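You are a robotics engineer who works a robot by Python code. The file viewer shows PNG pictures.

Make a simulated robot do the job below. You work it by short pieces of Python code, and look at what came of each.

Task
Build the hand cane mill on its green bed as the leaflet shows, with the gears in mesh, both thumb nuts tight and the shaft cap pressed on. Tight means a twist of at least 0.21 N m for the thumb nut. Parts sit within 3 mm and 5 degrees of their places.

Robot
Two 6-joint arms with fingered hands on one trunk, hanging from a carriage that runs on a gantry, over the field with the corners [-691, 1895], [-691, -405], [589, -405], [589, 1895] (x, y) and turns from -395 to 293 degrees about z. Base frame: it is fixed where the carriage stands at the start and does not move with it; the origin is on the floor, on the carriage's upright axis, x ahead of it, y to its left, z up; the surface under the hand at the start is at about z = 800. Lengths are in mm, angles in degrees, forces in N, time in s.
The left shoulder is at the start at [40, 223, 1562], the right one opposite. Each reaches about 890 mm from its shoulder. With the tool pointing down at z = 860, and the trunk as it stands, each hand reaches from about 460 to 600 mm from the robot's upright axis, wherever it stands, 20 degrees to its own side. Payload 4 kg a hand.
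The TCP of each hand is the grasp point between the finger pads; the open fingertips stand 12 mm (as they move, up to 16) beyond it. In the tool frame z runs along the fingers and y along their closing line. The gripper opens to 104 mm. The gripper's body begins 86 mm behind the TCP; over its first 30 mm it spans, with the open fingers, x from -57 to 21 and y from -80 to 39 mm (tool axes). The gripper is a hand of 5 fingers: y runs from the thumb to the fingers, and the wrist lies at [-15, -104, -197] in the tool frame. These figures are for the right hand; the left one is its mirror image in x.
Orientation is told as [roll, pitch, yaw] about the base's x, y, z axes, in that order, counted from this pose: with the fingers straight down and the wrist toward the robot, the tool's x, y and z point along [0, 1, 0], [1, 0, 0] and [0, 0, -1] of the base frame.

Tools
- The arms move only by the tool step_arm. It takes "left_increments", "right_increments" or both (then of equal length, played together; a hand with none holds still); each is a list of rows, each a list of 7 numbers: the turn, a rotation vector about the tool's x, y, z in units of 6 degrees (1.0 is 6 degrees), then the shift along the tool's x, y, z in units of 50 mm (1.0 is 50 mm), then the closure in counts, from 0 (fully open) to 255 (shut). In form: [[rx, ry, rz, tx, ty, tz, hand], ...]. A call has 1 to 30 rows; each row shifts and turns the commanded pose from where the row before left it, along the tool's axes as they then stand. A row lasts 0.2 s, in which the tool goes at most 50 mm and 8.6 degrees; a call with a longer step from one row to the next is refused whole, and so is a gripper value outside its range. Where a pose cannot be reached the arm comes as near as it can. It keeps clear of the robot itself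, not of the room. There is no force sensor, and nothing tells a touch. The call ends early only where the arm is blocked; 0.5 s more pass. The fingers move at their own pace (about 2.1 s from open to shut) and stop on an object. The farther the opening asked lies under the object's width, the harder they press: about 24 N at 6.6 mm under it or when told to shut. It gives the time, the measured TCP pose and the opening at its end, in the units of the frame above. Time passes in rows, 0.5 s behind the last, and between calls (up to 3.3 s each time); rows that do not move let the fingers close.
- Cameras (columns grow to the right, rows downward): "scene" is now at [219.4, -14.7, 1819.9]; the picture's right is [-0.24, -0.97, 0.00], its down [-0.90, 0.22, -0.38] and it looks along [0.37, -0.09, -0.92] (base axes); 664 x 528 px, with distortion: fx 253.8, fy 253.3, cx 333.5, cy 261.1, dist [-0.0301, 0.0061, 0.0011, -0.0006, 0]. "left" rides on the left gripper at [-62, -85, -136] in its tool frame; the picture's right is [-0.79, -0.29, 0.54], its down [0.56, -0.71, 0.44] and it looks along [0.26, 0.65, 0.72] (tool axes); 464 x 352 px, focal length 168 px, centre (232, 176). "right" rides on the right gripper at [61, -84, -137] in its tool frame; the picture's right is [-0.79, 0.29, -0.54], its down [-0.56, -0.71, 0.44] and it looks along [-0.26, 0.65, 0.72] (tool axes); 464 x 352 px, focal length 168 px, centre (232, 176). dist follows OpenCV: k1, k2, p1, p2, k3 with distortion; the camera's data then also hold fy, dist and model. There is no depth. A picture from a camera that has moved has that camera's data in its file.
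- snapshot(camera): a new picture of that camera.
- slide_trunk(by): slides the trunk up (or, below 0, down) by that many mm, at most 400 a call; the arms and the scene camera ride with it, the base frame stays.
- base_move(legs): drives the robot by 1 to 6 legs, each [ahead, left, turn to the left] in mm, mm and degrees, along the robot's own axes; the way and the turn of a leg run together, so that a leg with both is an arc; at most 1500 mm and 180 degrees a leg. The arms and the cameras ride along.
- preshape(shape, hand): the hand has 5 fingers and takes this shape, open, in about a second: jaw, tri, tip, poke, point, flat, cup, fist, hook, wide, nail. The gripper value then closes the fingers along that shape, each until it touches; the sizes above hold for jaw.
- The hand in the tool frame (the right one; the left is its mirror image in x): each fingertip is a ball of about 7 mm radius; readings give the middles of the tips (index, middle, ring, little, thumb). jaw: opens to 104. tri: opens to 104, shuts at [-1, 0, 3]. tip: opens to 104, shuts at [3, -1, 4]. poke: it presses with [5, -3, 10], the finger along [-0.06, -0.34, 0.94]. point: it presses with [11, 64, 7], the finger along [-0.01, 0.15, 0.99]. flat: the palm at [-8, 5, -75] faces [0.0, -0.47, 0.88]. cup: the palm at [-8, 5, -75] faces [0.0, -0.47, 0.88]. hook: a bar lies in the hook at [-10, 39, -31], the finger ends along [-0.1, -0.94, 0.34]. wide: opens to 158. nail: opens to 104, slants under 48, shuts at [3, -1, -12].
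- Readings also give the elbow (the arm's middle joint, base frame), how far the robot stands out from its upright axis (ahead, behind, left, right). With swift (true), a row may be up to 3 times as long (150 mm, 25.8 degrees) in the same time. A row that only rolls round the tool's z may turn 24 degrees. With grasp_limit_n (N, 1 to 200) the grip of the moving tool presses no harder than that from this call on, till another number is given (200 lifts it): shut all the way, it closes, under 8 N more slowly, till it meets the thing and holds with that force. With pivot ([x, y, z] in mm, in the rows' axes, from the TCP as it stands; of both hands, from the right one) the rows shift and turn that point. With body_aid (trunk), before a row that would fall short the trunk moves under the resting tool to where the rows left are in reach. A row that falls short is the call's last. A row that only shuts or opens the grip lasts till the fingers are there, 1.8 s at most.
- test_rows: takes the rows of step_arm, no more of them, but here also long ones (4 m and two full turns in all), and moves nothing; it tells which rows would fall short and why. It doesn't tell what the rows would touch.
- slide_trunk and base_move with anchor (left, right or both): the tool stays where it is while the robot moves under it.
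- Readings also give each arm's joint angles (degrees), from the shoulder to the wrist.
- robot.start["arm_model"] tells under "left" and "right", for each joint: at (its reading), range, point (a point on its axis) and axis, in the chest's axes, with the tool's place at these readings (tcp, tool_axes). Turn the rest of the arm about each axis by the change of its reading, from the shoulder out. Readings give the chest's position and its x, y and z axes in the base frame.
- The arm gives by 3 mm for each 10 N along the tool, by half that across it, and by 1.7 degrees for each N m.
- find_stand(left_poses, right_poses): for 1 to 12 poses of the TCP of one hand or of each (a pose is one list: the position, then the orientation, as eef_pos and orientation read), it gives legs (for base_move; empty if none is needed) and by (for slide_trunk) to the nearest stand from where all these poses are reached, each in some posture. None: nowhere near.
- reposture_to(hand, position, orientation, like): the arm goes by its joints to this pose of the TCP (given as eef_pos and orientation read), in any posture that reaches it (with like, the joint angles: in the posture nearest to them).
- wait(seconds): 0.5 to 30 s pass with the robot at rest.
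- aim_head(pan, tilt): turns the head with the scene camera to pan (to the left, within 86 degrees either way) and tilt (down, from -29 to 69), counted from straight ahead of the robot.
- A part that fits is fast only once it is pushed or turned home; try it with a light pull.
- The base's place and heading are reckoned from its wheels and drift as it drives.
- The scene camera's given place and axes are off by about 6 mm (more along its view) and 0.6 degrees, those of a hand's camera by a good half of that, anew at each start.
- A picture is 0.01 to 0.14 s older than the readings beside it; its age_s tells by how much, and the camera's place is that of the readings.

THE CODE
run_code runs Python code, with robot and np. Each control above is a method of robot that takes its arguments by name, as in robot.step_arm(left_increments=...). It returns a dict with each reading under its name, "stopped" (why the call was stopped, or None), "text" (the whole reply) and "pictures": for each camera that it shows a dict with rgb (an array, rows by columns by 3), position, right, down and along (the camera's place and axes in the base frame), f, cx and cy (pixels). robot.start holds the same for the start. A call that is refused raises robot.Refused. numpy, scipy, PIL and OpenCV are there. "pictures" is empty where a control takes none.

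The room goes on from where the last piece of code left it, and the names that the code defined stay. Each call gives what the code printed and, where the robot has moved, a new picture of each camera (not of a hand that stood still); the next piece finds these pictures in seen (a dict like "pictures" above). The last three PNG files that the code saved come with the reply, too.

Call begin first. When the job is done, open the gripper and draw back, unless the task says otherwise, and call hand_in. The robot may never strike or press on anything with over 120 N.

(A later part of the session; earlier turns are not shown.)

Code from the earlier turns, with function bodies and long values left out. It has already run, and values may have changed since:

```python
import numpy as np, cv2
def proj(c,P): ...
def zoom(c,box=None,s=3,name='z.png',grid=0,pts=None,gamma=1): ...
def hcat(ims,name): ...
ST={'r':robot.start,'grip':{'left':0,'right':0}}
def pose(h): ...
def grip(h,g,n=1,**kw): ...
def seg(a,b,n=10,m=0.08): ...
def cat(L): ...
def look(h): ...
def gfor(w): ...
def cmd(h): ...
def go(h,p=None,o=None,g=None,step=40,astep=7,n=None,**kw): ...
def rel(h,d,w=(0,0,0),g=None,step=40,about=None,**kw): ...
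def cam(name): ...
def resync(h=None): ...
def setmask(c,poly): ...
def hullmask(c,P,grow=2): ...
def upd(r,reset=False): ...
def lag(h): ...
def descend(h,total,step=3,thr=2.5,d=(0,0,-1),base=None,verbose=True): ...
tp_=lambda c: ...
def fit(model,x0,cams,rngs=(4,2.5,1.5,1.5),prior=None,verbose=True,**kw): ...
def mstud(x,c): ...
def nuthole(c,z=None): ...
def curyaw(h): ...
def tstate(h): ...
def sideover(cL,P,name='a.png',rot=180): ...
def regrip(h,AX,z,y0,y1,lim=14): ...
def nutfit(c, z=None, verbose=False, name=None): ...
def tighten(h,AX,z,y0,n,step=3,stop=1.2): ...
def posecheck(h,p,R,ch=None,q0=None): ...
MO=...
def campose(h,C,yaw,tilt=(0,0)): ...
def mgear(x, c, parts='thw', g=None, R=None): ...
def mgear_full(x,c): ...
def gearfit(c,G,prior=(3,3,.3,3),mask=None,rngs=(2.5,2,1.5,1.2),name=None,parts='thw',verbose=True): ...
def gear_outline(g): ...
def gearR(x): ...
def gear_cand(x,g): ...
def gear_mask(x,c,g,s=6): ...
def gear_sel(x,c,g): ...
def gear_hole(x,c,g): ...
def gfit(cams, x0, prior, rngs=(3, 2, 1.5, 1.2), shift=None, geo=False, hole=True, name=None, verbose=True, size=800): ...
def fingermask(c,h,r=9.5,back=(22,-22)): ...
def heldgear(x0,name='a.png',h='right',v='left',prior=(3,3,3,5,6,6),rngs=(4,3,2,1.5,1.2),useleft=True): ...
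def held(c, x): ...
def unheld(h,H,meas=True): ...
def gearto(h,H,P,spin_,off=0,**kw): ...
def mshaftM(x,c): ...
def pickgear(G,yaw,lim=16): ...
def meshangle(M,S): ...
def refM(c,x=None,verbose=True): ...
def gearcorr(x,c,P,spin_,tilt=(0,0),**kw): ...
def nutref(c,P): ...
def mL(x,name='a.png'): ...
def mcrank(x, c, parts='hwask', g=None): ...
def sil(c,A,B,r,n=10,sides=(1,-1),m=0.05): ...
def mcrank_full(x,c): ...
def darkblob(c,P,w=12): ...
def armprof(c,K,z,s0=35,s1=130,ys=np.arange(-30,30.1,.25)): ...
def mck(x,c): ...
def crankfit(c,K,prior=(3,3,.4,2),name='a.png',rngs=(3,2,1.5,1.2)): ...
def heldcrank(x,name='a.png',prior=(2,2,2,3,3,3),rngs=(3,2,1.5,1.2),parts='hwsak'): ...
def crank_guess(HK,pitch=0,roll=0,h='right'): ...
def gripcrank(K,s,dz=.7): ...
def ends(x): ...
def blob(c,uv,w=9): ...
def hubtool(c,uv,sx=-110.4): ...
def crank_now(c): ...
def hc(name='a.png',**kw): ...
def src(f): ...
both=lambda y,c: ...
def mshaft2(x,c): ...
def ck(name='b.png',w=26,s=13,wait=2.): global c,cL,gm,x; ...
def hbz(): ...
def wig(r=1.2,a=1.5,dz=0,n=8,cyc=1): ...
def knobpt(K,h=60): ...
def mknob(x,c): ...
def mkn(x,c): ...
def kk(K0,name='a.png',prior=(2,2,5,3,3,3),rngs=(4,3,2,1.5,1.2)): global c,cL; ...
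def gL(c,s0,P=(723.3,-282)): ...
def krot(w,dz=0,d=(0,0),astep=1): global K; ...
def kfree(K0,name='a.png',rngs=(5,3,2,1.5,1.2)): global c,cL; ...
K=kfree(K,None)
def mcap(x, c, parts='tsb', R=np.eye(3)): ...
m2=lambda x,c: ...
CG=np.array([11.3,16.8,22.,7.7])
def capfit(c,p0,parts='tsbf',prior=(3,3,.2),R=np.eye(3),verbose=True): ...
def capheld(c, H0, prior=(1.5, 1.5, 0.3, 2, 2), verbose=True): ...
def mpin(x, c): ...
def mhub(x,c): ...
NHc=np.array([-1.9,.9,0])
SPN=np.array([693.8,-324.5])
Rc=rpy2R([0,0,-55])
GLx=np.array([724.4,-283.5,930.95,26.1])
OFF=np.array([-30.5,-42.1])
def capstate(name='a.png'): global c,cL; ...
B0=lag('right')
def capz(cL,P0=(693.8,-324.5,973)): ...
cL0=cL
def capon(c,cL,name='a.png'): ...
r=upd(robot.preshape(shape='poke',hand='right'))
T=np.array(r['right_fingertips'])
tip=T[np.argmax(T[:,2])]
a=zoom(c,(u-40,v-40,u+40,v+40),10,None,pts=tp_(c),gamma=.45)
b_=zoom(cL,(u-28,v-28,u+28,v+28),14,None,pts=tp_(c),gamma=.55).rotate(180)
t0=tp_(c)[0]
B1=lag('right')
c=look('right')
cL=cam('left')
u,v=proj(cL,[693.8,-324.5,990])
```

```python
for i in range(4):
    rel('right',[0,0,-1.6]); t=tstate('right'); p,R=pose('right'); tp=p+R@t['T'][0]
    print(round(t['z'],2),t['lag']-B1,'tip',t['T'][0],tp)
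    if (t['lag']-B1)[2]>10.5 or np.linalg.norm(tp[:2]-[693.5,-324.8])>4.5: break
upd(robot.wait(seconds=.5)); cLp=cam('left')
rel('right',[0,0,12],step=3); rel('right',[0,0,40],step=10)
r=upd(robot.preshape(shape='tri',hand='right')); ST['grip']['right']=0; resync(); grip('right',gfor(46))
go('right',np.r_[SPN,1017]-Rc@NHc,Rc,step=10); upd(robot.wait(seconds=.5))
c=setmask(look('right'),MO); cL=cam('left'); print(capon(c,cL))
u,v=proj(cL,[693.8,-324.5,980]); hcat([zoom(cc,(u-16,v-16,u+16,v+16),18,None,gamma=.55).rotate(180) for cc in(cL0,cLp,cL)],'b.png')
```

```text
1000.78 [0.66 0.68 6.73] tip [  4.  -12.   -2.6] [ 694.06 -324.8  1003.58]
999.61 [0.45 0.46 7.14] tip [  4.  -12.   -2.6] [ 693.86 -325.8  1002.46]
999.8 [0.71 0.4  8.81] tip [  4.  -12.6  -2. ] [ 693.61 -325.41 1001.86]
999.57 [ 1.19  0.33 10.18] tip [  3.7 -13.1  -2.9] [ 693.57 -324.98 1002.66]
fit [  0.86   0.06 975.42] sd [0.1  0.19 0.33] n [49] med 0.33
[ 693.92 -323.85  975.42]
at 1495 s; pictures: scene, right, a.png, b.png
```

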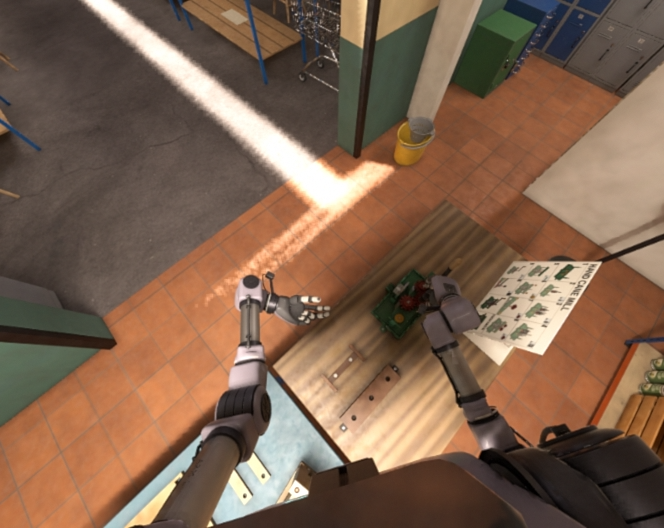

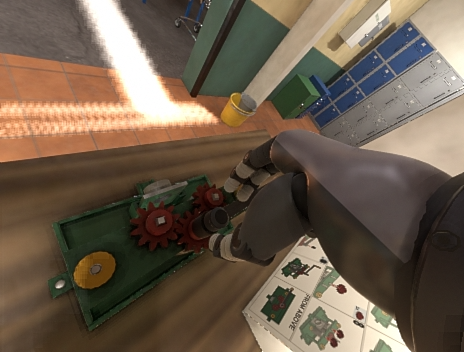

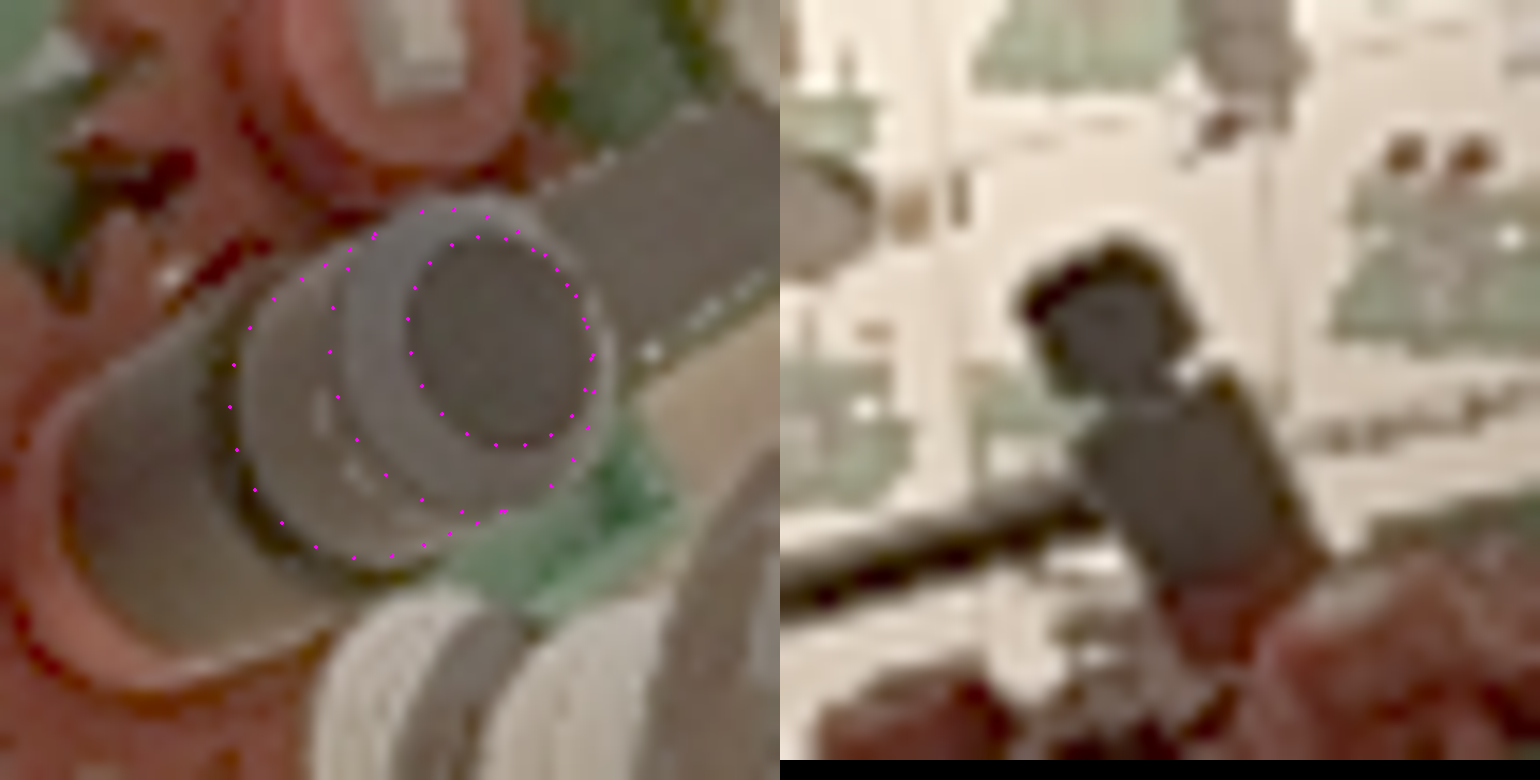

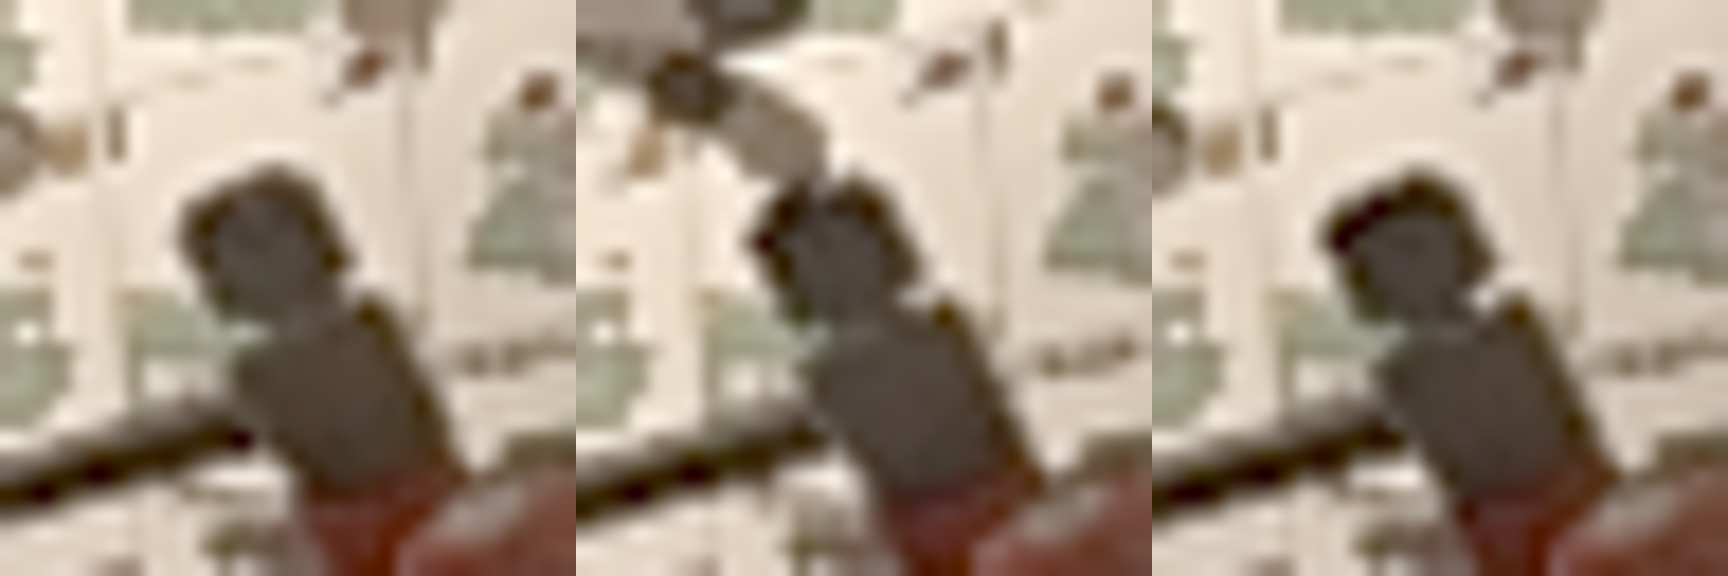

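```python
cpP=capon(c,cL,'a.png'); p,R=c['tcp']; e=R.T@(cpP-p)-NHc; e[2]=0; print(e)
rel('right',R@e+[0,0,-14],step=7); rel('right',[0,0,-15],step=5); B2=lag('right'); print(pose('right')[0],B2)
grip('right',gfor(29)); grip('right',255,grasp_limit_n=12); upd(robot.wait(seconds=.6)); print(ST['r']['right_width'],lag('right')-B2)
cLa=cam('left')
for i in range(4):
    rel('right',[0,0,1.3]); t=tstate('right'); print(round(cmd('right')[0][2],1),round(t['z'],2),t['lag']-B2,t['T'][:,2],ST['r']['right_width'])
    if (t['lag']-B2)[2]<-1.4: break
upd(robot.wait(seconds=.5)); cLb=cam('left'); n=i+1
for i in range(8):
    rel('right',[0,0,-1.5]); t=tstate('right'); print(round(cmd('right')[0][2],1),round(t['z'],2),t['lag']-B2)
    if (t['lag']-B2)[2]>3.2: break
cLc=cam('left')
u,v=proj(cL,[693.8,-324.5,970]); hcat([zoom(cc,(u-16,v-16,u+16,v+16),18,None,gamma=.55).rotate(180) for cc in(cLa,cLb,cLc)],'b.png')
```

```text
fit [  0.86   0.06 975.42] sd [0.1  0.19 0.33] n [49] med 0.33
[0.15 0.16 0.  ]
[ 695.6 -322.3  988.5] [ 0.18 -0.41  0.61]
17.3 [ 0.15  0.17 -0.54]
989.3 987.92 [-0.01  0.43 -1.99] [3.5 4.1 2.4] 17.3
987.8 988.34 [ 0.76 -0.01 -0.07]
986.4 987.22 [ 0.07 -0.47  0.23]
984.9 986.78 [ 0.35 -0.24  1.29]
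983.4 986.62 [ 1.41 -0.83  2.63]
981.9 986.08 [ 1.47 -0.58  3.59]
at 1504 s; pictures: scene, right, a.png, b.png
```

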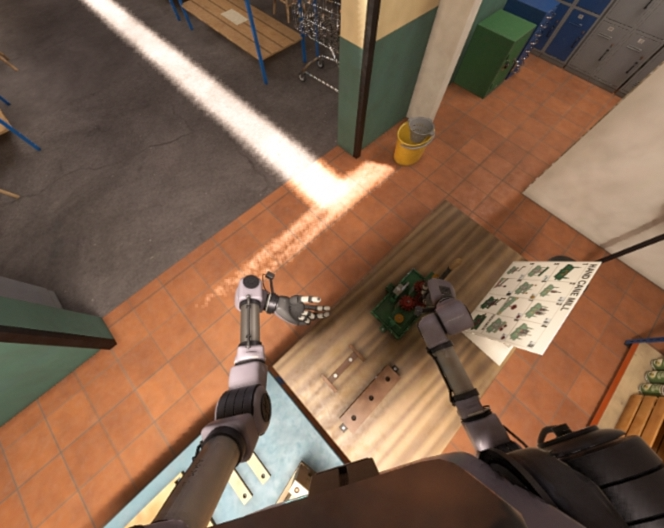

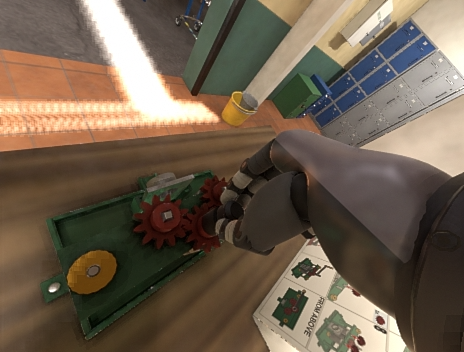

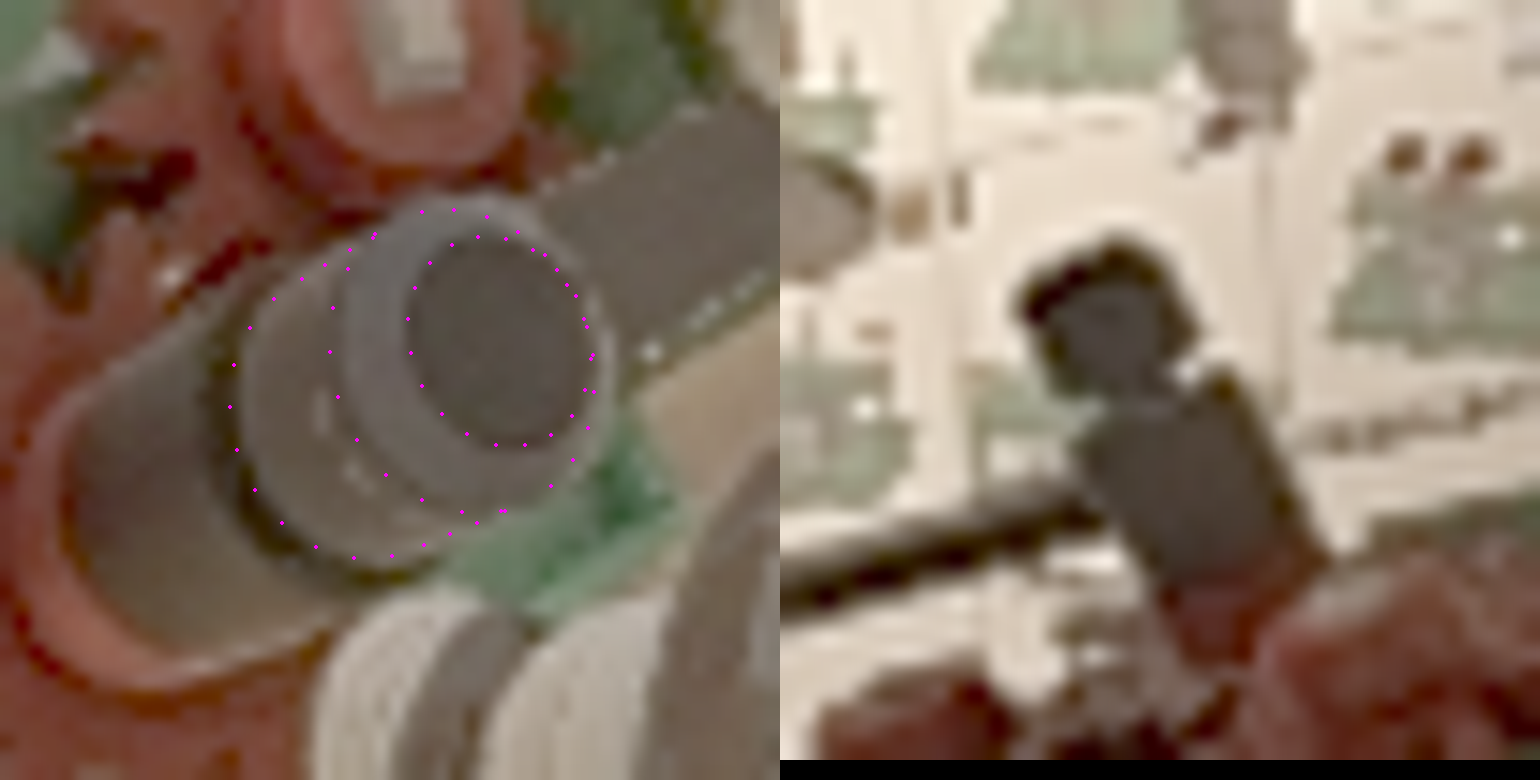

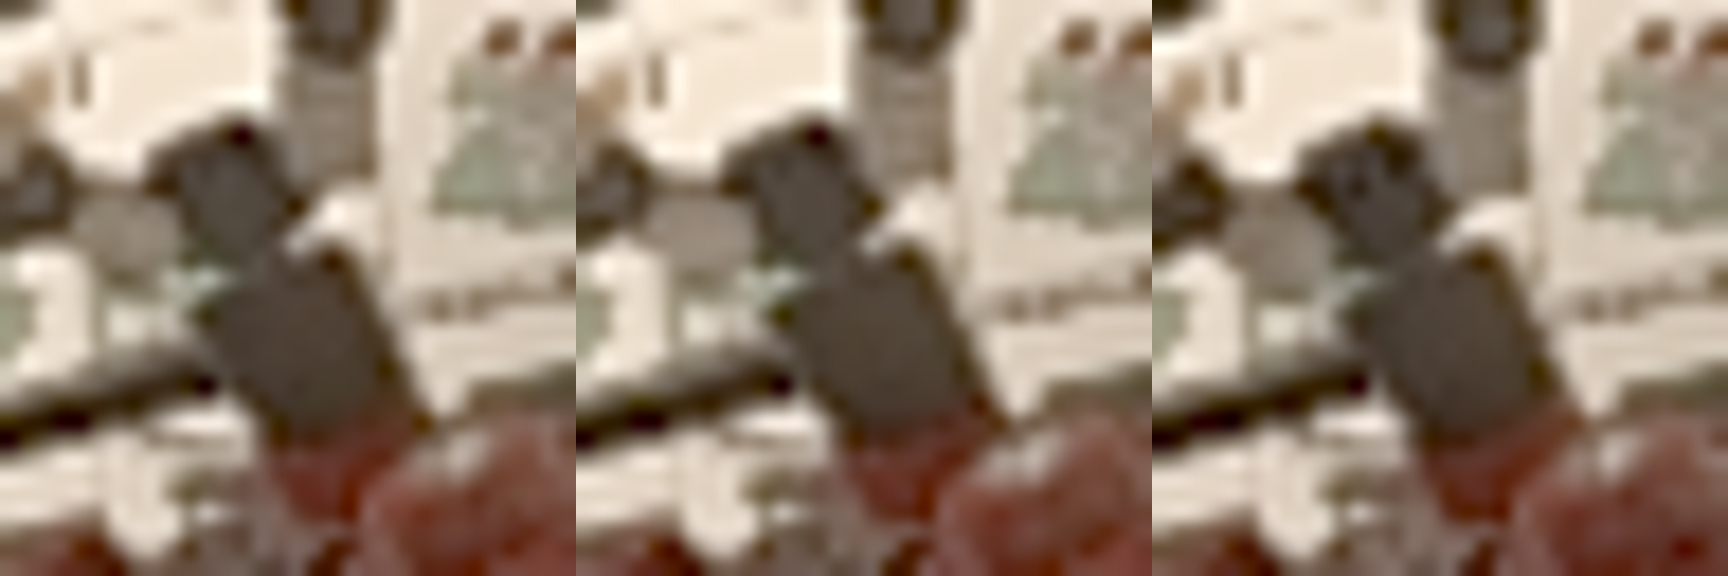

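```python
rel('right',[0,0,5.5],step=2); cLa=cam('left'); ca=look('right'); print(round(cmd('right')[0][2],1),lag('right'))
for i in range(4):
    rel('right',[0,0,1.1]); t=tstate('right'); print(round(cmd('right')[0][2],1),round(t['z'],2),t['lag'],t['T'][:,2],ST['r']['right_width'])
    if t['lag'][2]<-2.4: break
upd(robot.wait(seconds=.5)); cLb=cam('left'); cb=look('right')
for i in range(9):
    rel('right',[0,0,-1.5]); t=tstate('right'); print(round(cmd('right')[0][2],1),round(t['z'],2),t['lag'])
    if t['lag'][2]>4.2: break
cLc=cam('left')
u,v=proj(cL,[693.8,-324.5,970]); hcat([zoom(cc,(u-16,v-16,u+16,v+16),18,None,gamma=.55).rotate(180) for cc in(cLa,cLb,cLc)],'b.png')
u,v=proj(ca,[693.8,-324.5,970]); hcat([zoom(cc,(u-24,v-24,u+24,v+24),15,None,gamma=.45) for cc in(ca,cb)],'a.png')
```

```text
987.4 [ 0.29 -1.25 -0.21]
988.5 987.42 [ 0.63 -1.53 -1.05] [3.1 2.9 2.2] 17.3
989.6 987.9 [ 0.68 -1.47 -1.68] [3.1 2.9 2.2] 17.0
990.7 988.44 [ 0.88 -1.03 -2.23] [3.1 3.9 2.2] 17.2
991.8 991.36 [ 0.62 -0.39 -0.41] [3.1 3.9 2.6] 16.9
990.3 990.58 [ 0.58 -0.64  0.31]
988.8 988.07 [ 0.28 -0.56 -0.7 ]
987.3 986.99 [ 0.06 -0.25 -0.28]
985.8 986.66 [-0.12 -0.44  0.89]
984.3 985.98 [ 1.07 -0.42  1.71]
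982.8 985.64 [0.83 0.11 2.87]
981.3 985.24 [ 0.93 -0.59  3.96]
979.9 984.6 [ 1.12 -0.59  4.75]
at 1512 s; pictures: scene, b.png, a.png
```

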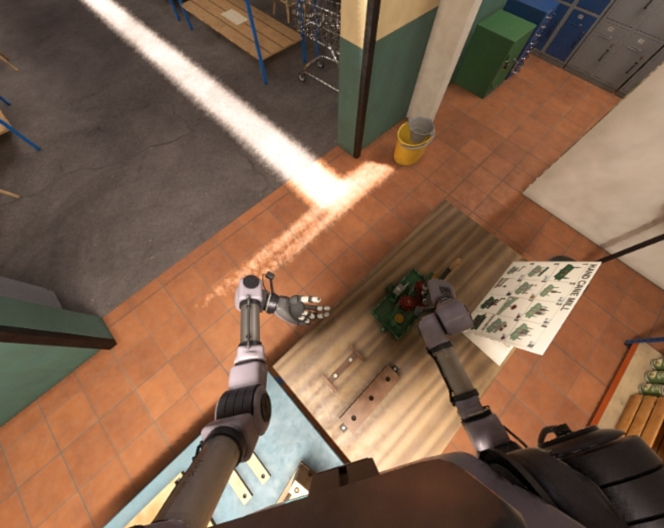

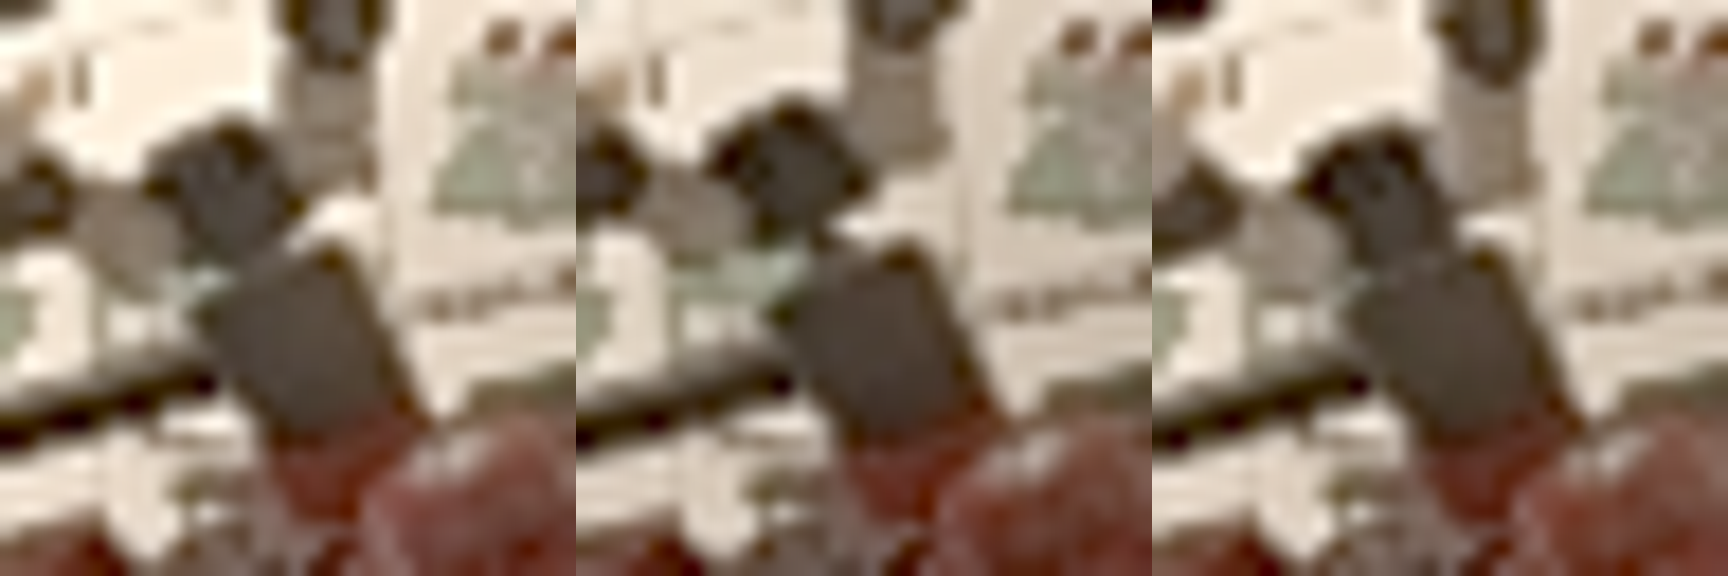

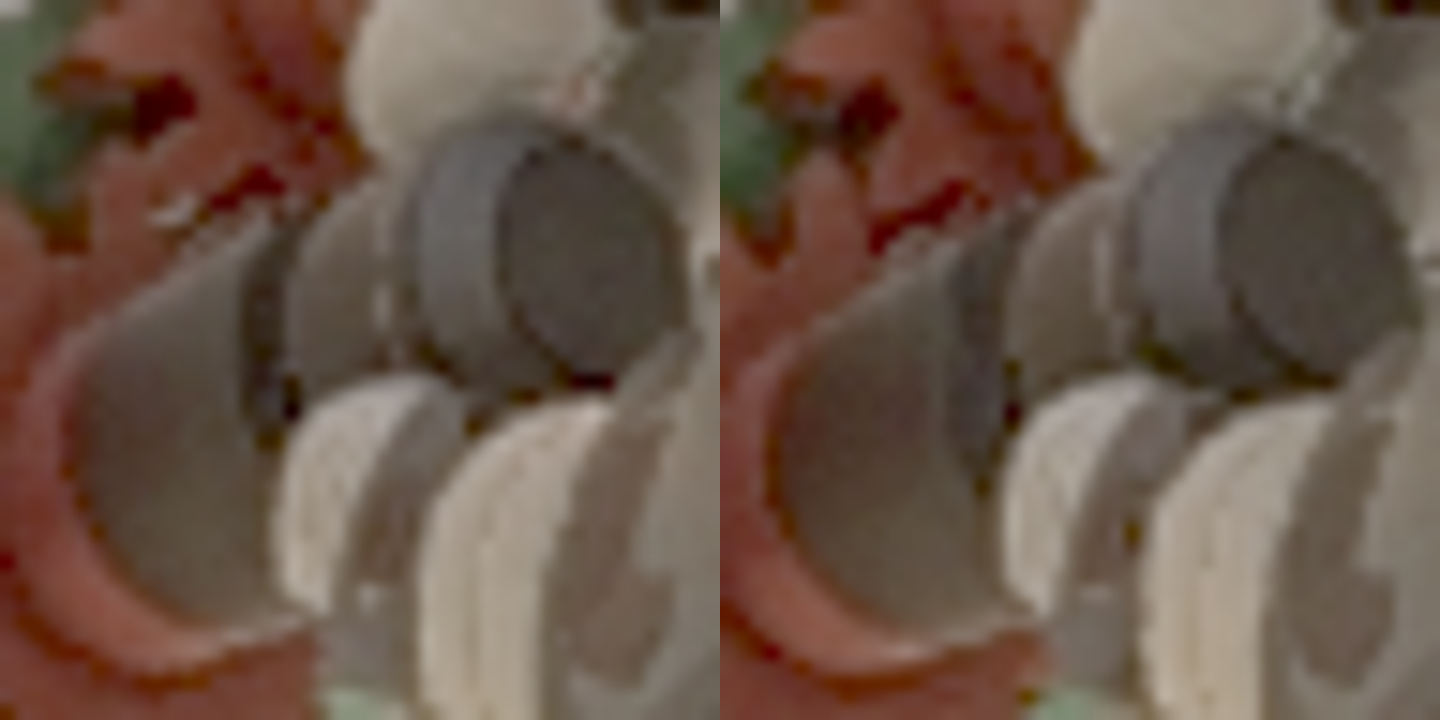

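```python
rel('right',[0,0,-1.5]); t=tstate('right'); print(round(cmd('right')[0][2],1),round(t['z'],2),t['lag'],t['T'][:,2],ST['r']['right_width'])
upd(robot.wait(seconds=.5))
for i in range(12):
    rel('right',[0,0,1.5 if cmd('right')[0][2]<984.5 else .9]); t=tstate('right'); print(round(cmd('right')[0][2],1),round(t['z'],2),t['lag'],t['T'][:,2],ST['r']['right_width'])
    if t['lag'][2]<-1.3 or cmd('right')[0][2]>988.9: break
upd(robot.wait(seconds=.5)); cLb=cam('left'); print(lag('right'))
u,v=proj(cL,[693.8,-324.5,970]); hcat([zoom(cc,(u-16,v-16,u+16,v+16),18,None,gamma=.55).rotate(180) for cc in(cLa,cLb)],'b.png')
```

```text
978.4 982.75 [ 1.86 -1.12  4.4 ] [3.6 3.3 3. ] 17.8
979.9 982.57 [ 1.63 -0.95  2.71] [3.6 3.3 3. ] 17.7
981.4 983.28 [ 0.73 -0.27  1.92] [4.5 3.  3. ] 17.4
982.9 983.85 [ 0.16 -0.32  0.94] [4.7 4.5 3. ] 17.4
984.4 984.5 [ 0.66 -0.38  0.09] [4.7 4.5 3. ] 16.5
985.9 985.63 [ 0.77 -0.82 -0.28] [4.7 4.5 2.8] 17.3
986.8 987.06 [ 0.93 -0.2   0.26] [4.7 4.5 2.8] 17.6
987.7 987.06 [ 0.93 -0.2  -0.64] [4.7 3.9 2.8] 17.6
988.6 987.82 [ 1.04 -0.1  -0.79] [4.7 3.9 2.8] 17.6
989.5 988.46 [ 0.4  -0.2  -1.04] [4.7 3.9 2.8] 17.6
[ 0.4  -0.16 -1.08]
at 1517 s; pictures: scene, right, b.png
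```

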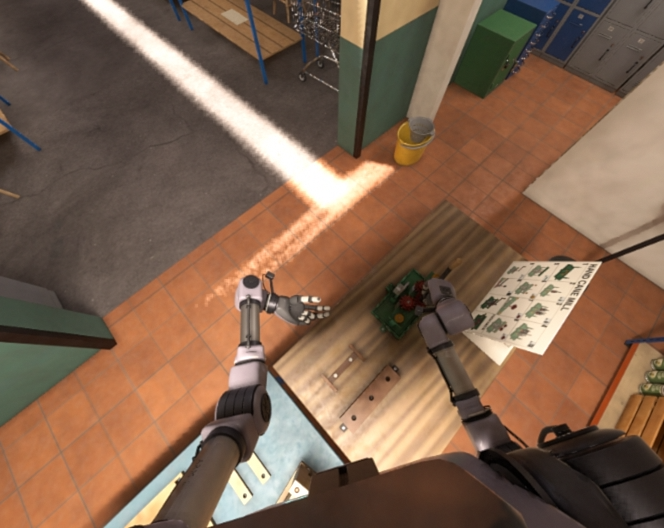

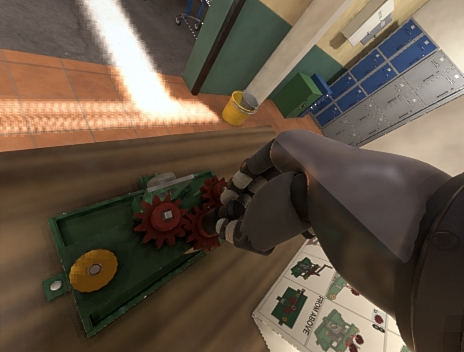

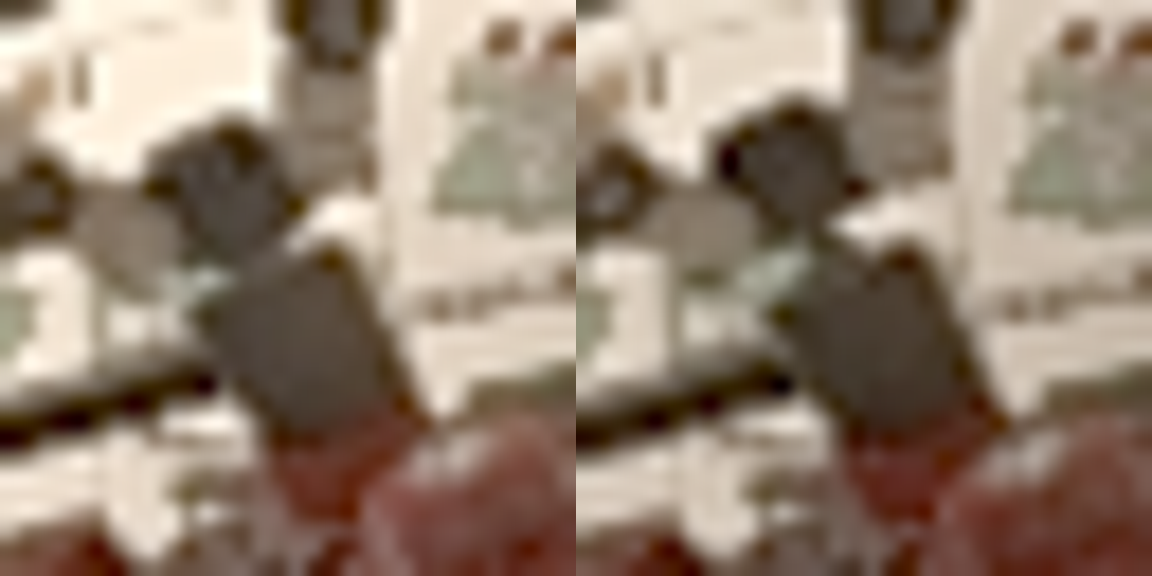

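```python
descend('right',8,step=1.5,thr=1.3,base=np.array([.3,-.4,-.2]))
rel('right',[0,0,1]); grip('right',gfor(26),grasp_limit_n=200); grip('right',gfor(46))
rel('right',[0,0,32],step=8); upd(robot.wait(seconds=.5))
c=setmask(look('right'),MO); cL=cam('left'); cL1=cL; cpP=capon(c,cL,'a.png'); print(cpP)
rel('right',[0,0,22],step=10)
r=upd(robot.preshape(shape='poke',hand='right')); ST['grip']['right']=0; resync(); 
rel('right',[0,0,-2]); upd(robot.wait(seconds=1.))
tip=np.array(ST['r']['right_fingertips'])[0]; print(tip)
go('right',np.r_[693.7,-324.6,1010]-Rc@tip,Rc,step=8); upd(robot.wait(seconds=.5))
c=look('right'); print(tp_(c)[0],ST['r']['right_fingertips'][0],lag('right'))
```

```text
descend (travel, held back) [(1.5, 0.2), (3.0, -0.1), (4.5, -0.3), (6.0, 1.0), (7.5, 1.8)] lateral [ 0.91 -0.5   0.  ] cmd [ 695.18 -322.81  982.01]
fit [  0.33   0.1  974.93] sd [0.09 0.19 0.32] n [47] med 0.3
[ 692.8  -323.82  974.93]
[  5.2 -10.   -1.5]
[ 693.46 -325.03 1010.82] [5.2, -10.0, -1.5] [-0.05 -0.17  0.96]
at 1531 s; pictures: scene, right, a.png
```

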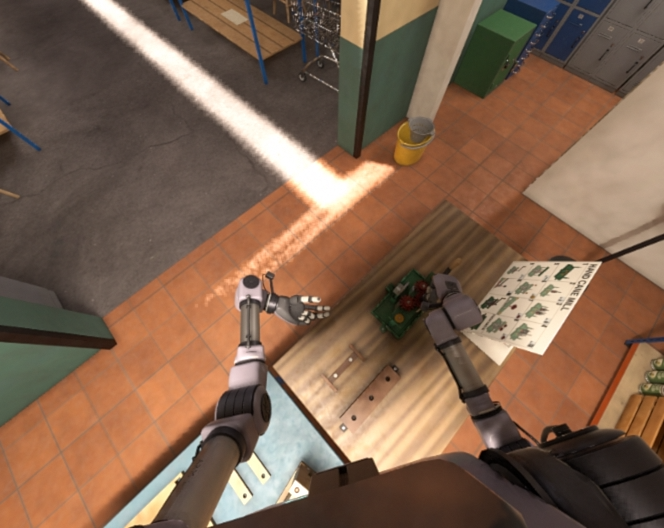

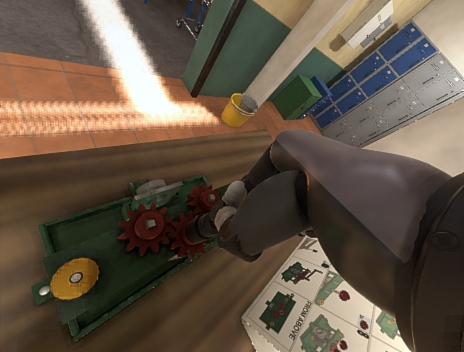

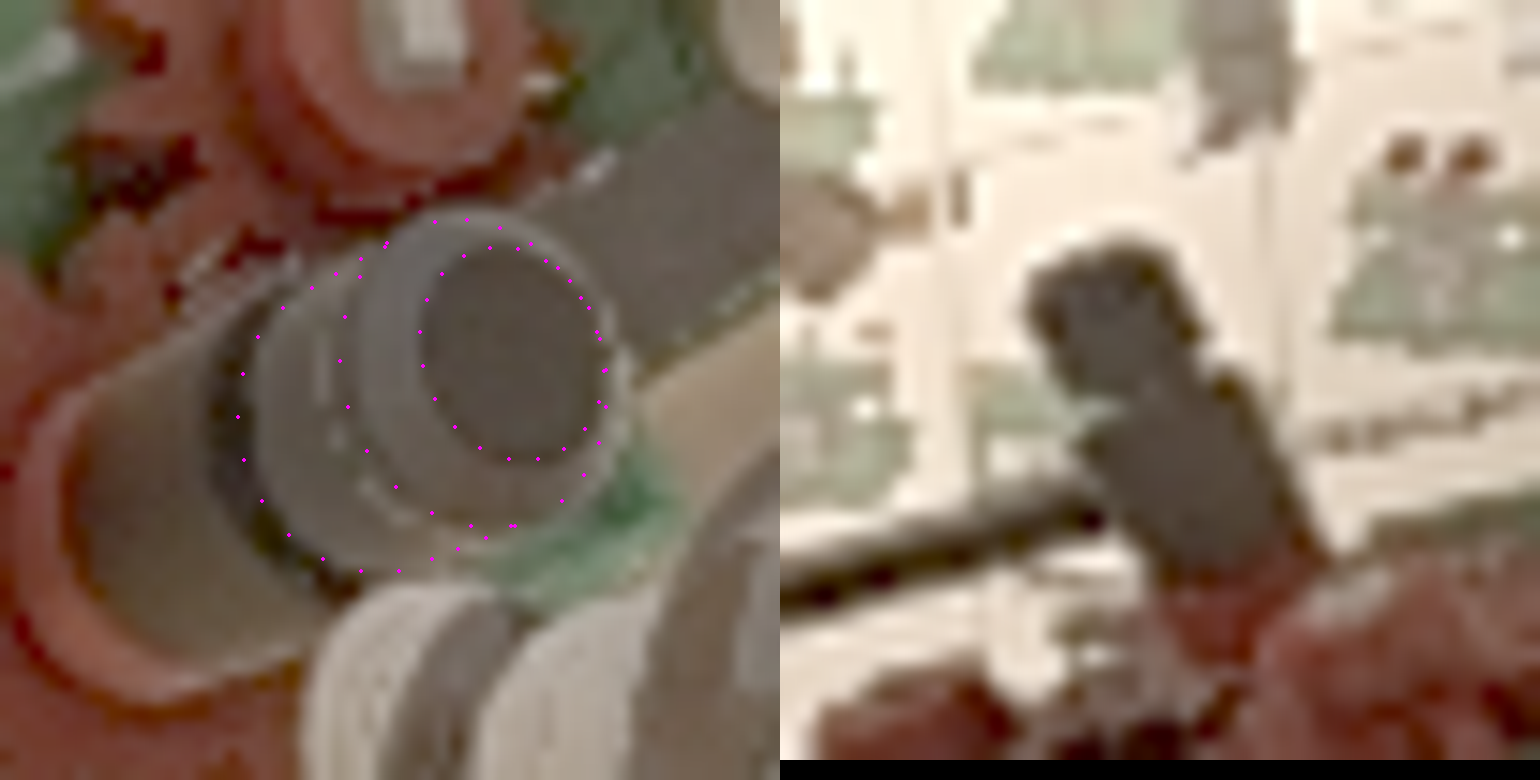

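```python
def pokepress(target=10.3):
    B=np.array([0,-.3,0.]); log=[]
    rel('right',[0,0,-5],step=2.5)
    for i in range(14):
        rel('right',[0,0,-1.6]); t=tstate('right'); p,R=pose('right'); tp=p+R@t['T'][0]
        print(round(t['z'],2),t['lag']-B,'tip',t['T'][0],tp)
        if (t['lag']-B)[2]>target or np.linalg.norm(tp[:2]-[693.5,-324.8])>4.5: break
    upd(robot.wait(seconds=1.)); cp_=cam('left')
    rel('right',[0,0,12],step=2); rel('right',[0,0,40],step=10)
    upd(robot.preshape(shape='tri',hand='right')); ST['grip']['right']=0; resync(); grip('right',gfor(46))
    go('right',np.r_[SPN,1017]-Rc@NHc,Rc,step=10); upd(robot.wait(seconds=.5)); return cp_
cLp=pokepress()
c=setmask(look('right'),MO); cL=cam('left'); cpP=capon(c,cL); print(cpP)
u,v=proj(cL,[693.8,-324.5,980]); hcat([zoom(cc,(u-16,v-16,u+16,v+16),18,None,gamma=.55).rotate(180) for cc in(cL1,cLp,cL)],'b.png')
```

```text
1002.35 [-0.05 -0.31  0.45] tip [  5.2 -10.   -1.5] [ 693.17 -324.83 1003.25]
1000.99 [0.17 0.06 0.69] tip [  5.2 -10.7  -1.1] [ 692.76 -323.36 1001.64]
1000.6 [ 0.13 -0.02  1.9 ] tip [  5.3 -10.6  -2.7] [ 693.2  -323.48 1003.15]
1002.65 [ 0.75 -1.04  5.49] tip [ 4.6 -5.4  0.3] [ 696.25 -330.34 1002.69]
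fit [ -0.06   0.08 973.91] sd [0.12 0.19 0.33] n [45] med 0.39
[ 693.57 -325.15  973.91]
at 1544 s; pictures: scene, right, a.png, b.png
```

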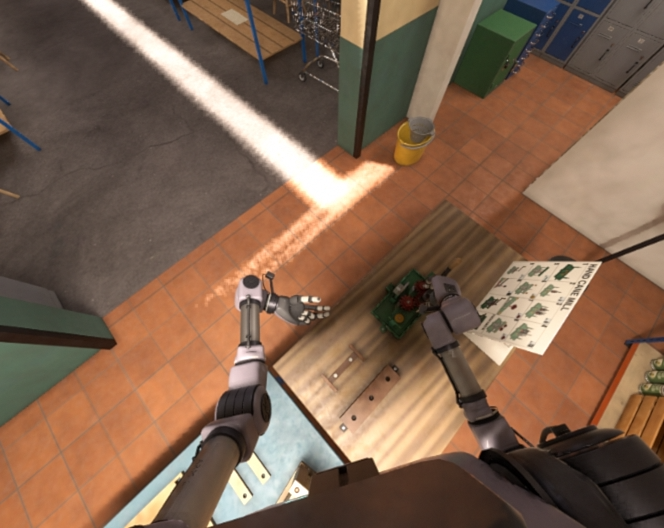

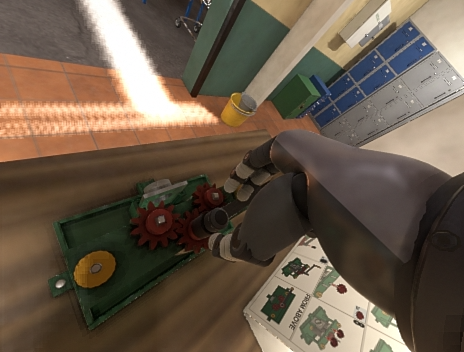

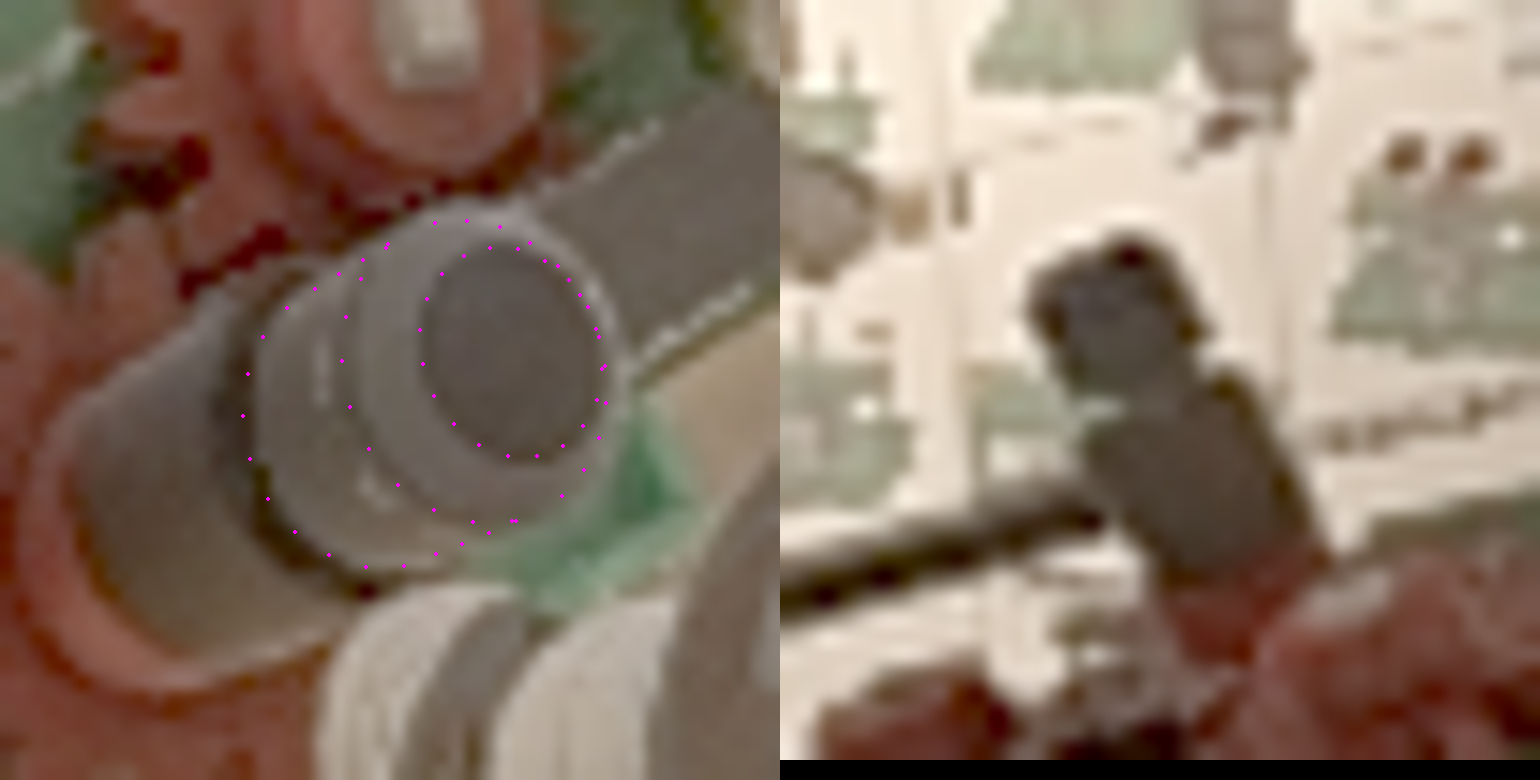

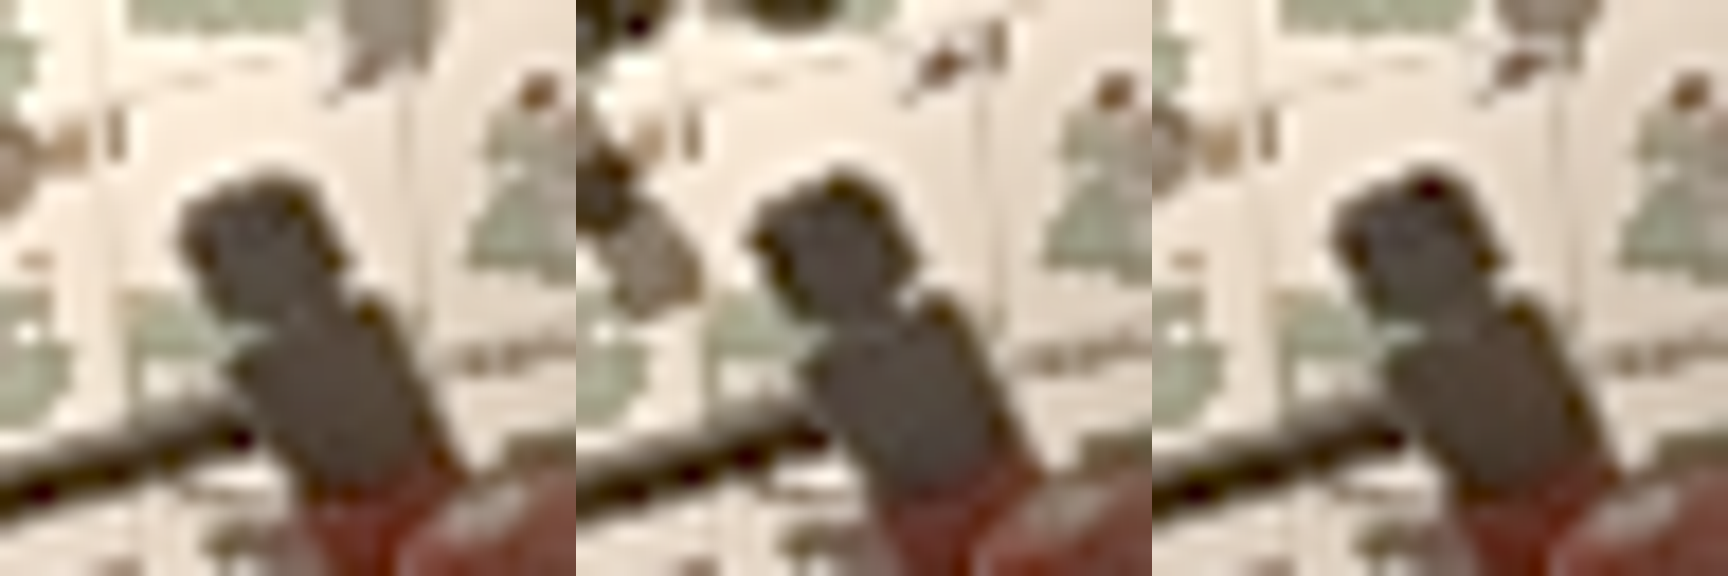

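```python
def captop(cL,x0=(0,0,974.5)):
    # height of the cap's upper outline in the side camera (same camera pose each time)
    def m(x,c):
        p=np.r_[693.7+x[0]*.72,-324.6-x[0]*.69,x[2]]; v=c['position']-p; an=np.degrees(np.arctan2(v[1],v[0])); t=np.array([-np.sin(np.radians(an)),np.cos(np.radians(an)),0])
        return cat([seg(p+[0,0,22]-t*6,p+[0,0,22]+t*6,7,0.)])
    return fit(m,x0,[cL],rngs=(2.,1.5,1.2),prior=[.01,.01,5],thr=4,verbose=False)[2]
print([round(captop(k),2) for k in(cL0,cL1,cL,cLa,cLb)])
p,R=c['tcp']; e=R.T@(cpP-p)-NHc; e[2]=0; print(e)
rel('right',R@e+[0,0,-14],step=7); rel('right',[0,0,-14.5],step=5); B2=lag('right'); print(pose('right')[0],cmd('right')[0],B2)
grip('right',gfor(29)); grip('right',255,grasp_limit_n=21); upd(robot.wait(seconds=.6)); print(ST['r']['right_width'],lag('right'),captop(cam('left')))
for i in range(9):
    rel('right',[-.15,.08,-1.5]); t=tstate('right'); print(round(cmd('right')[0][2],1),round(t['z'],2),t['lag'],t['T'][:,2],ST['r']['right_width'])
    if t['lag'][2]>7.3 or t['z']<983: break
upd(robot.wait(seconds=.6)); print(captop(cam('left'))); o=capstate()
```

```text
[np.float64(973.44), np.float64(974.48), np.float64(974.7), np.float64(974.8), np.float64(978.33)]
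[0.17 0.17 0.  ]
[ 694.5 -322.4  987.3] [ 695.08 -322.71  988.5 ] [ 0.36 -0.2  -0.48]
15.0 [-0.13 -0.09 -1.11] 974.6143307143795
987.0 988.0 [ 1.01 -0.48  0.99] [4.6 4.5 2.2] 15.0
985.5 987.02 [ 0.82 -0.51  1.51] [4.3 4.5 3.2] 15.0
984.0 986.11 [ 0.82 -0.21  2.09] [2.7 4.5 3.2] 14.3
982.5 985.76 [ 0.84 -0.56  3.25] [2.7 3.7 3.2] 14.4
981.0 985.74 [ 1.49 -0.73  4.72] [2.7 2.5 2.8] 14.9
979.5 985.38 [ 2.01 -1.14  5.87] [3.  2.5 2.8] 15.2
978.0 985.04 [ 2.   -1.35  7.02] [3.  2.5 2.8] 15.1
976.5 983.68 [ 2.06 -0.44  7.17] [3.  2.5 2.8] 15.2
975.0 982.75 [ 2.92 -0.46  7.74] [3.  2.5 2.8] 15.3
973.422006864857
cap in hand [-3.25  1.02 13.19  0.59 -3.19] bottom [ 696.01 -324.86  967.9 ] offset to pin [ 3.3  -0.97] lag [ 2.63 -0.37  7.14] w 15.2 rpy [  0.   -0.7 -55. ]
at 1554 s; pictures: scene, right, a.png
```

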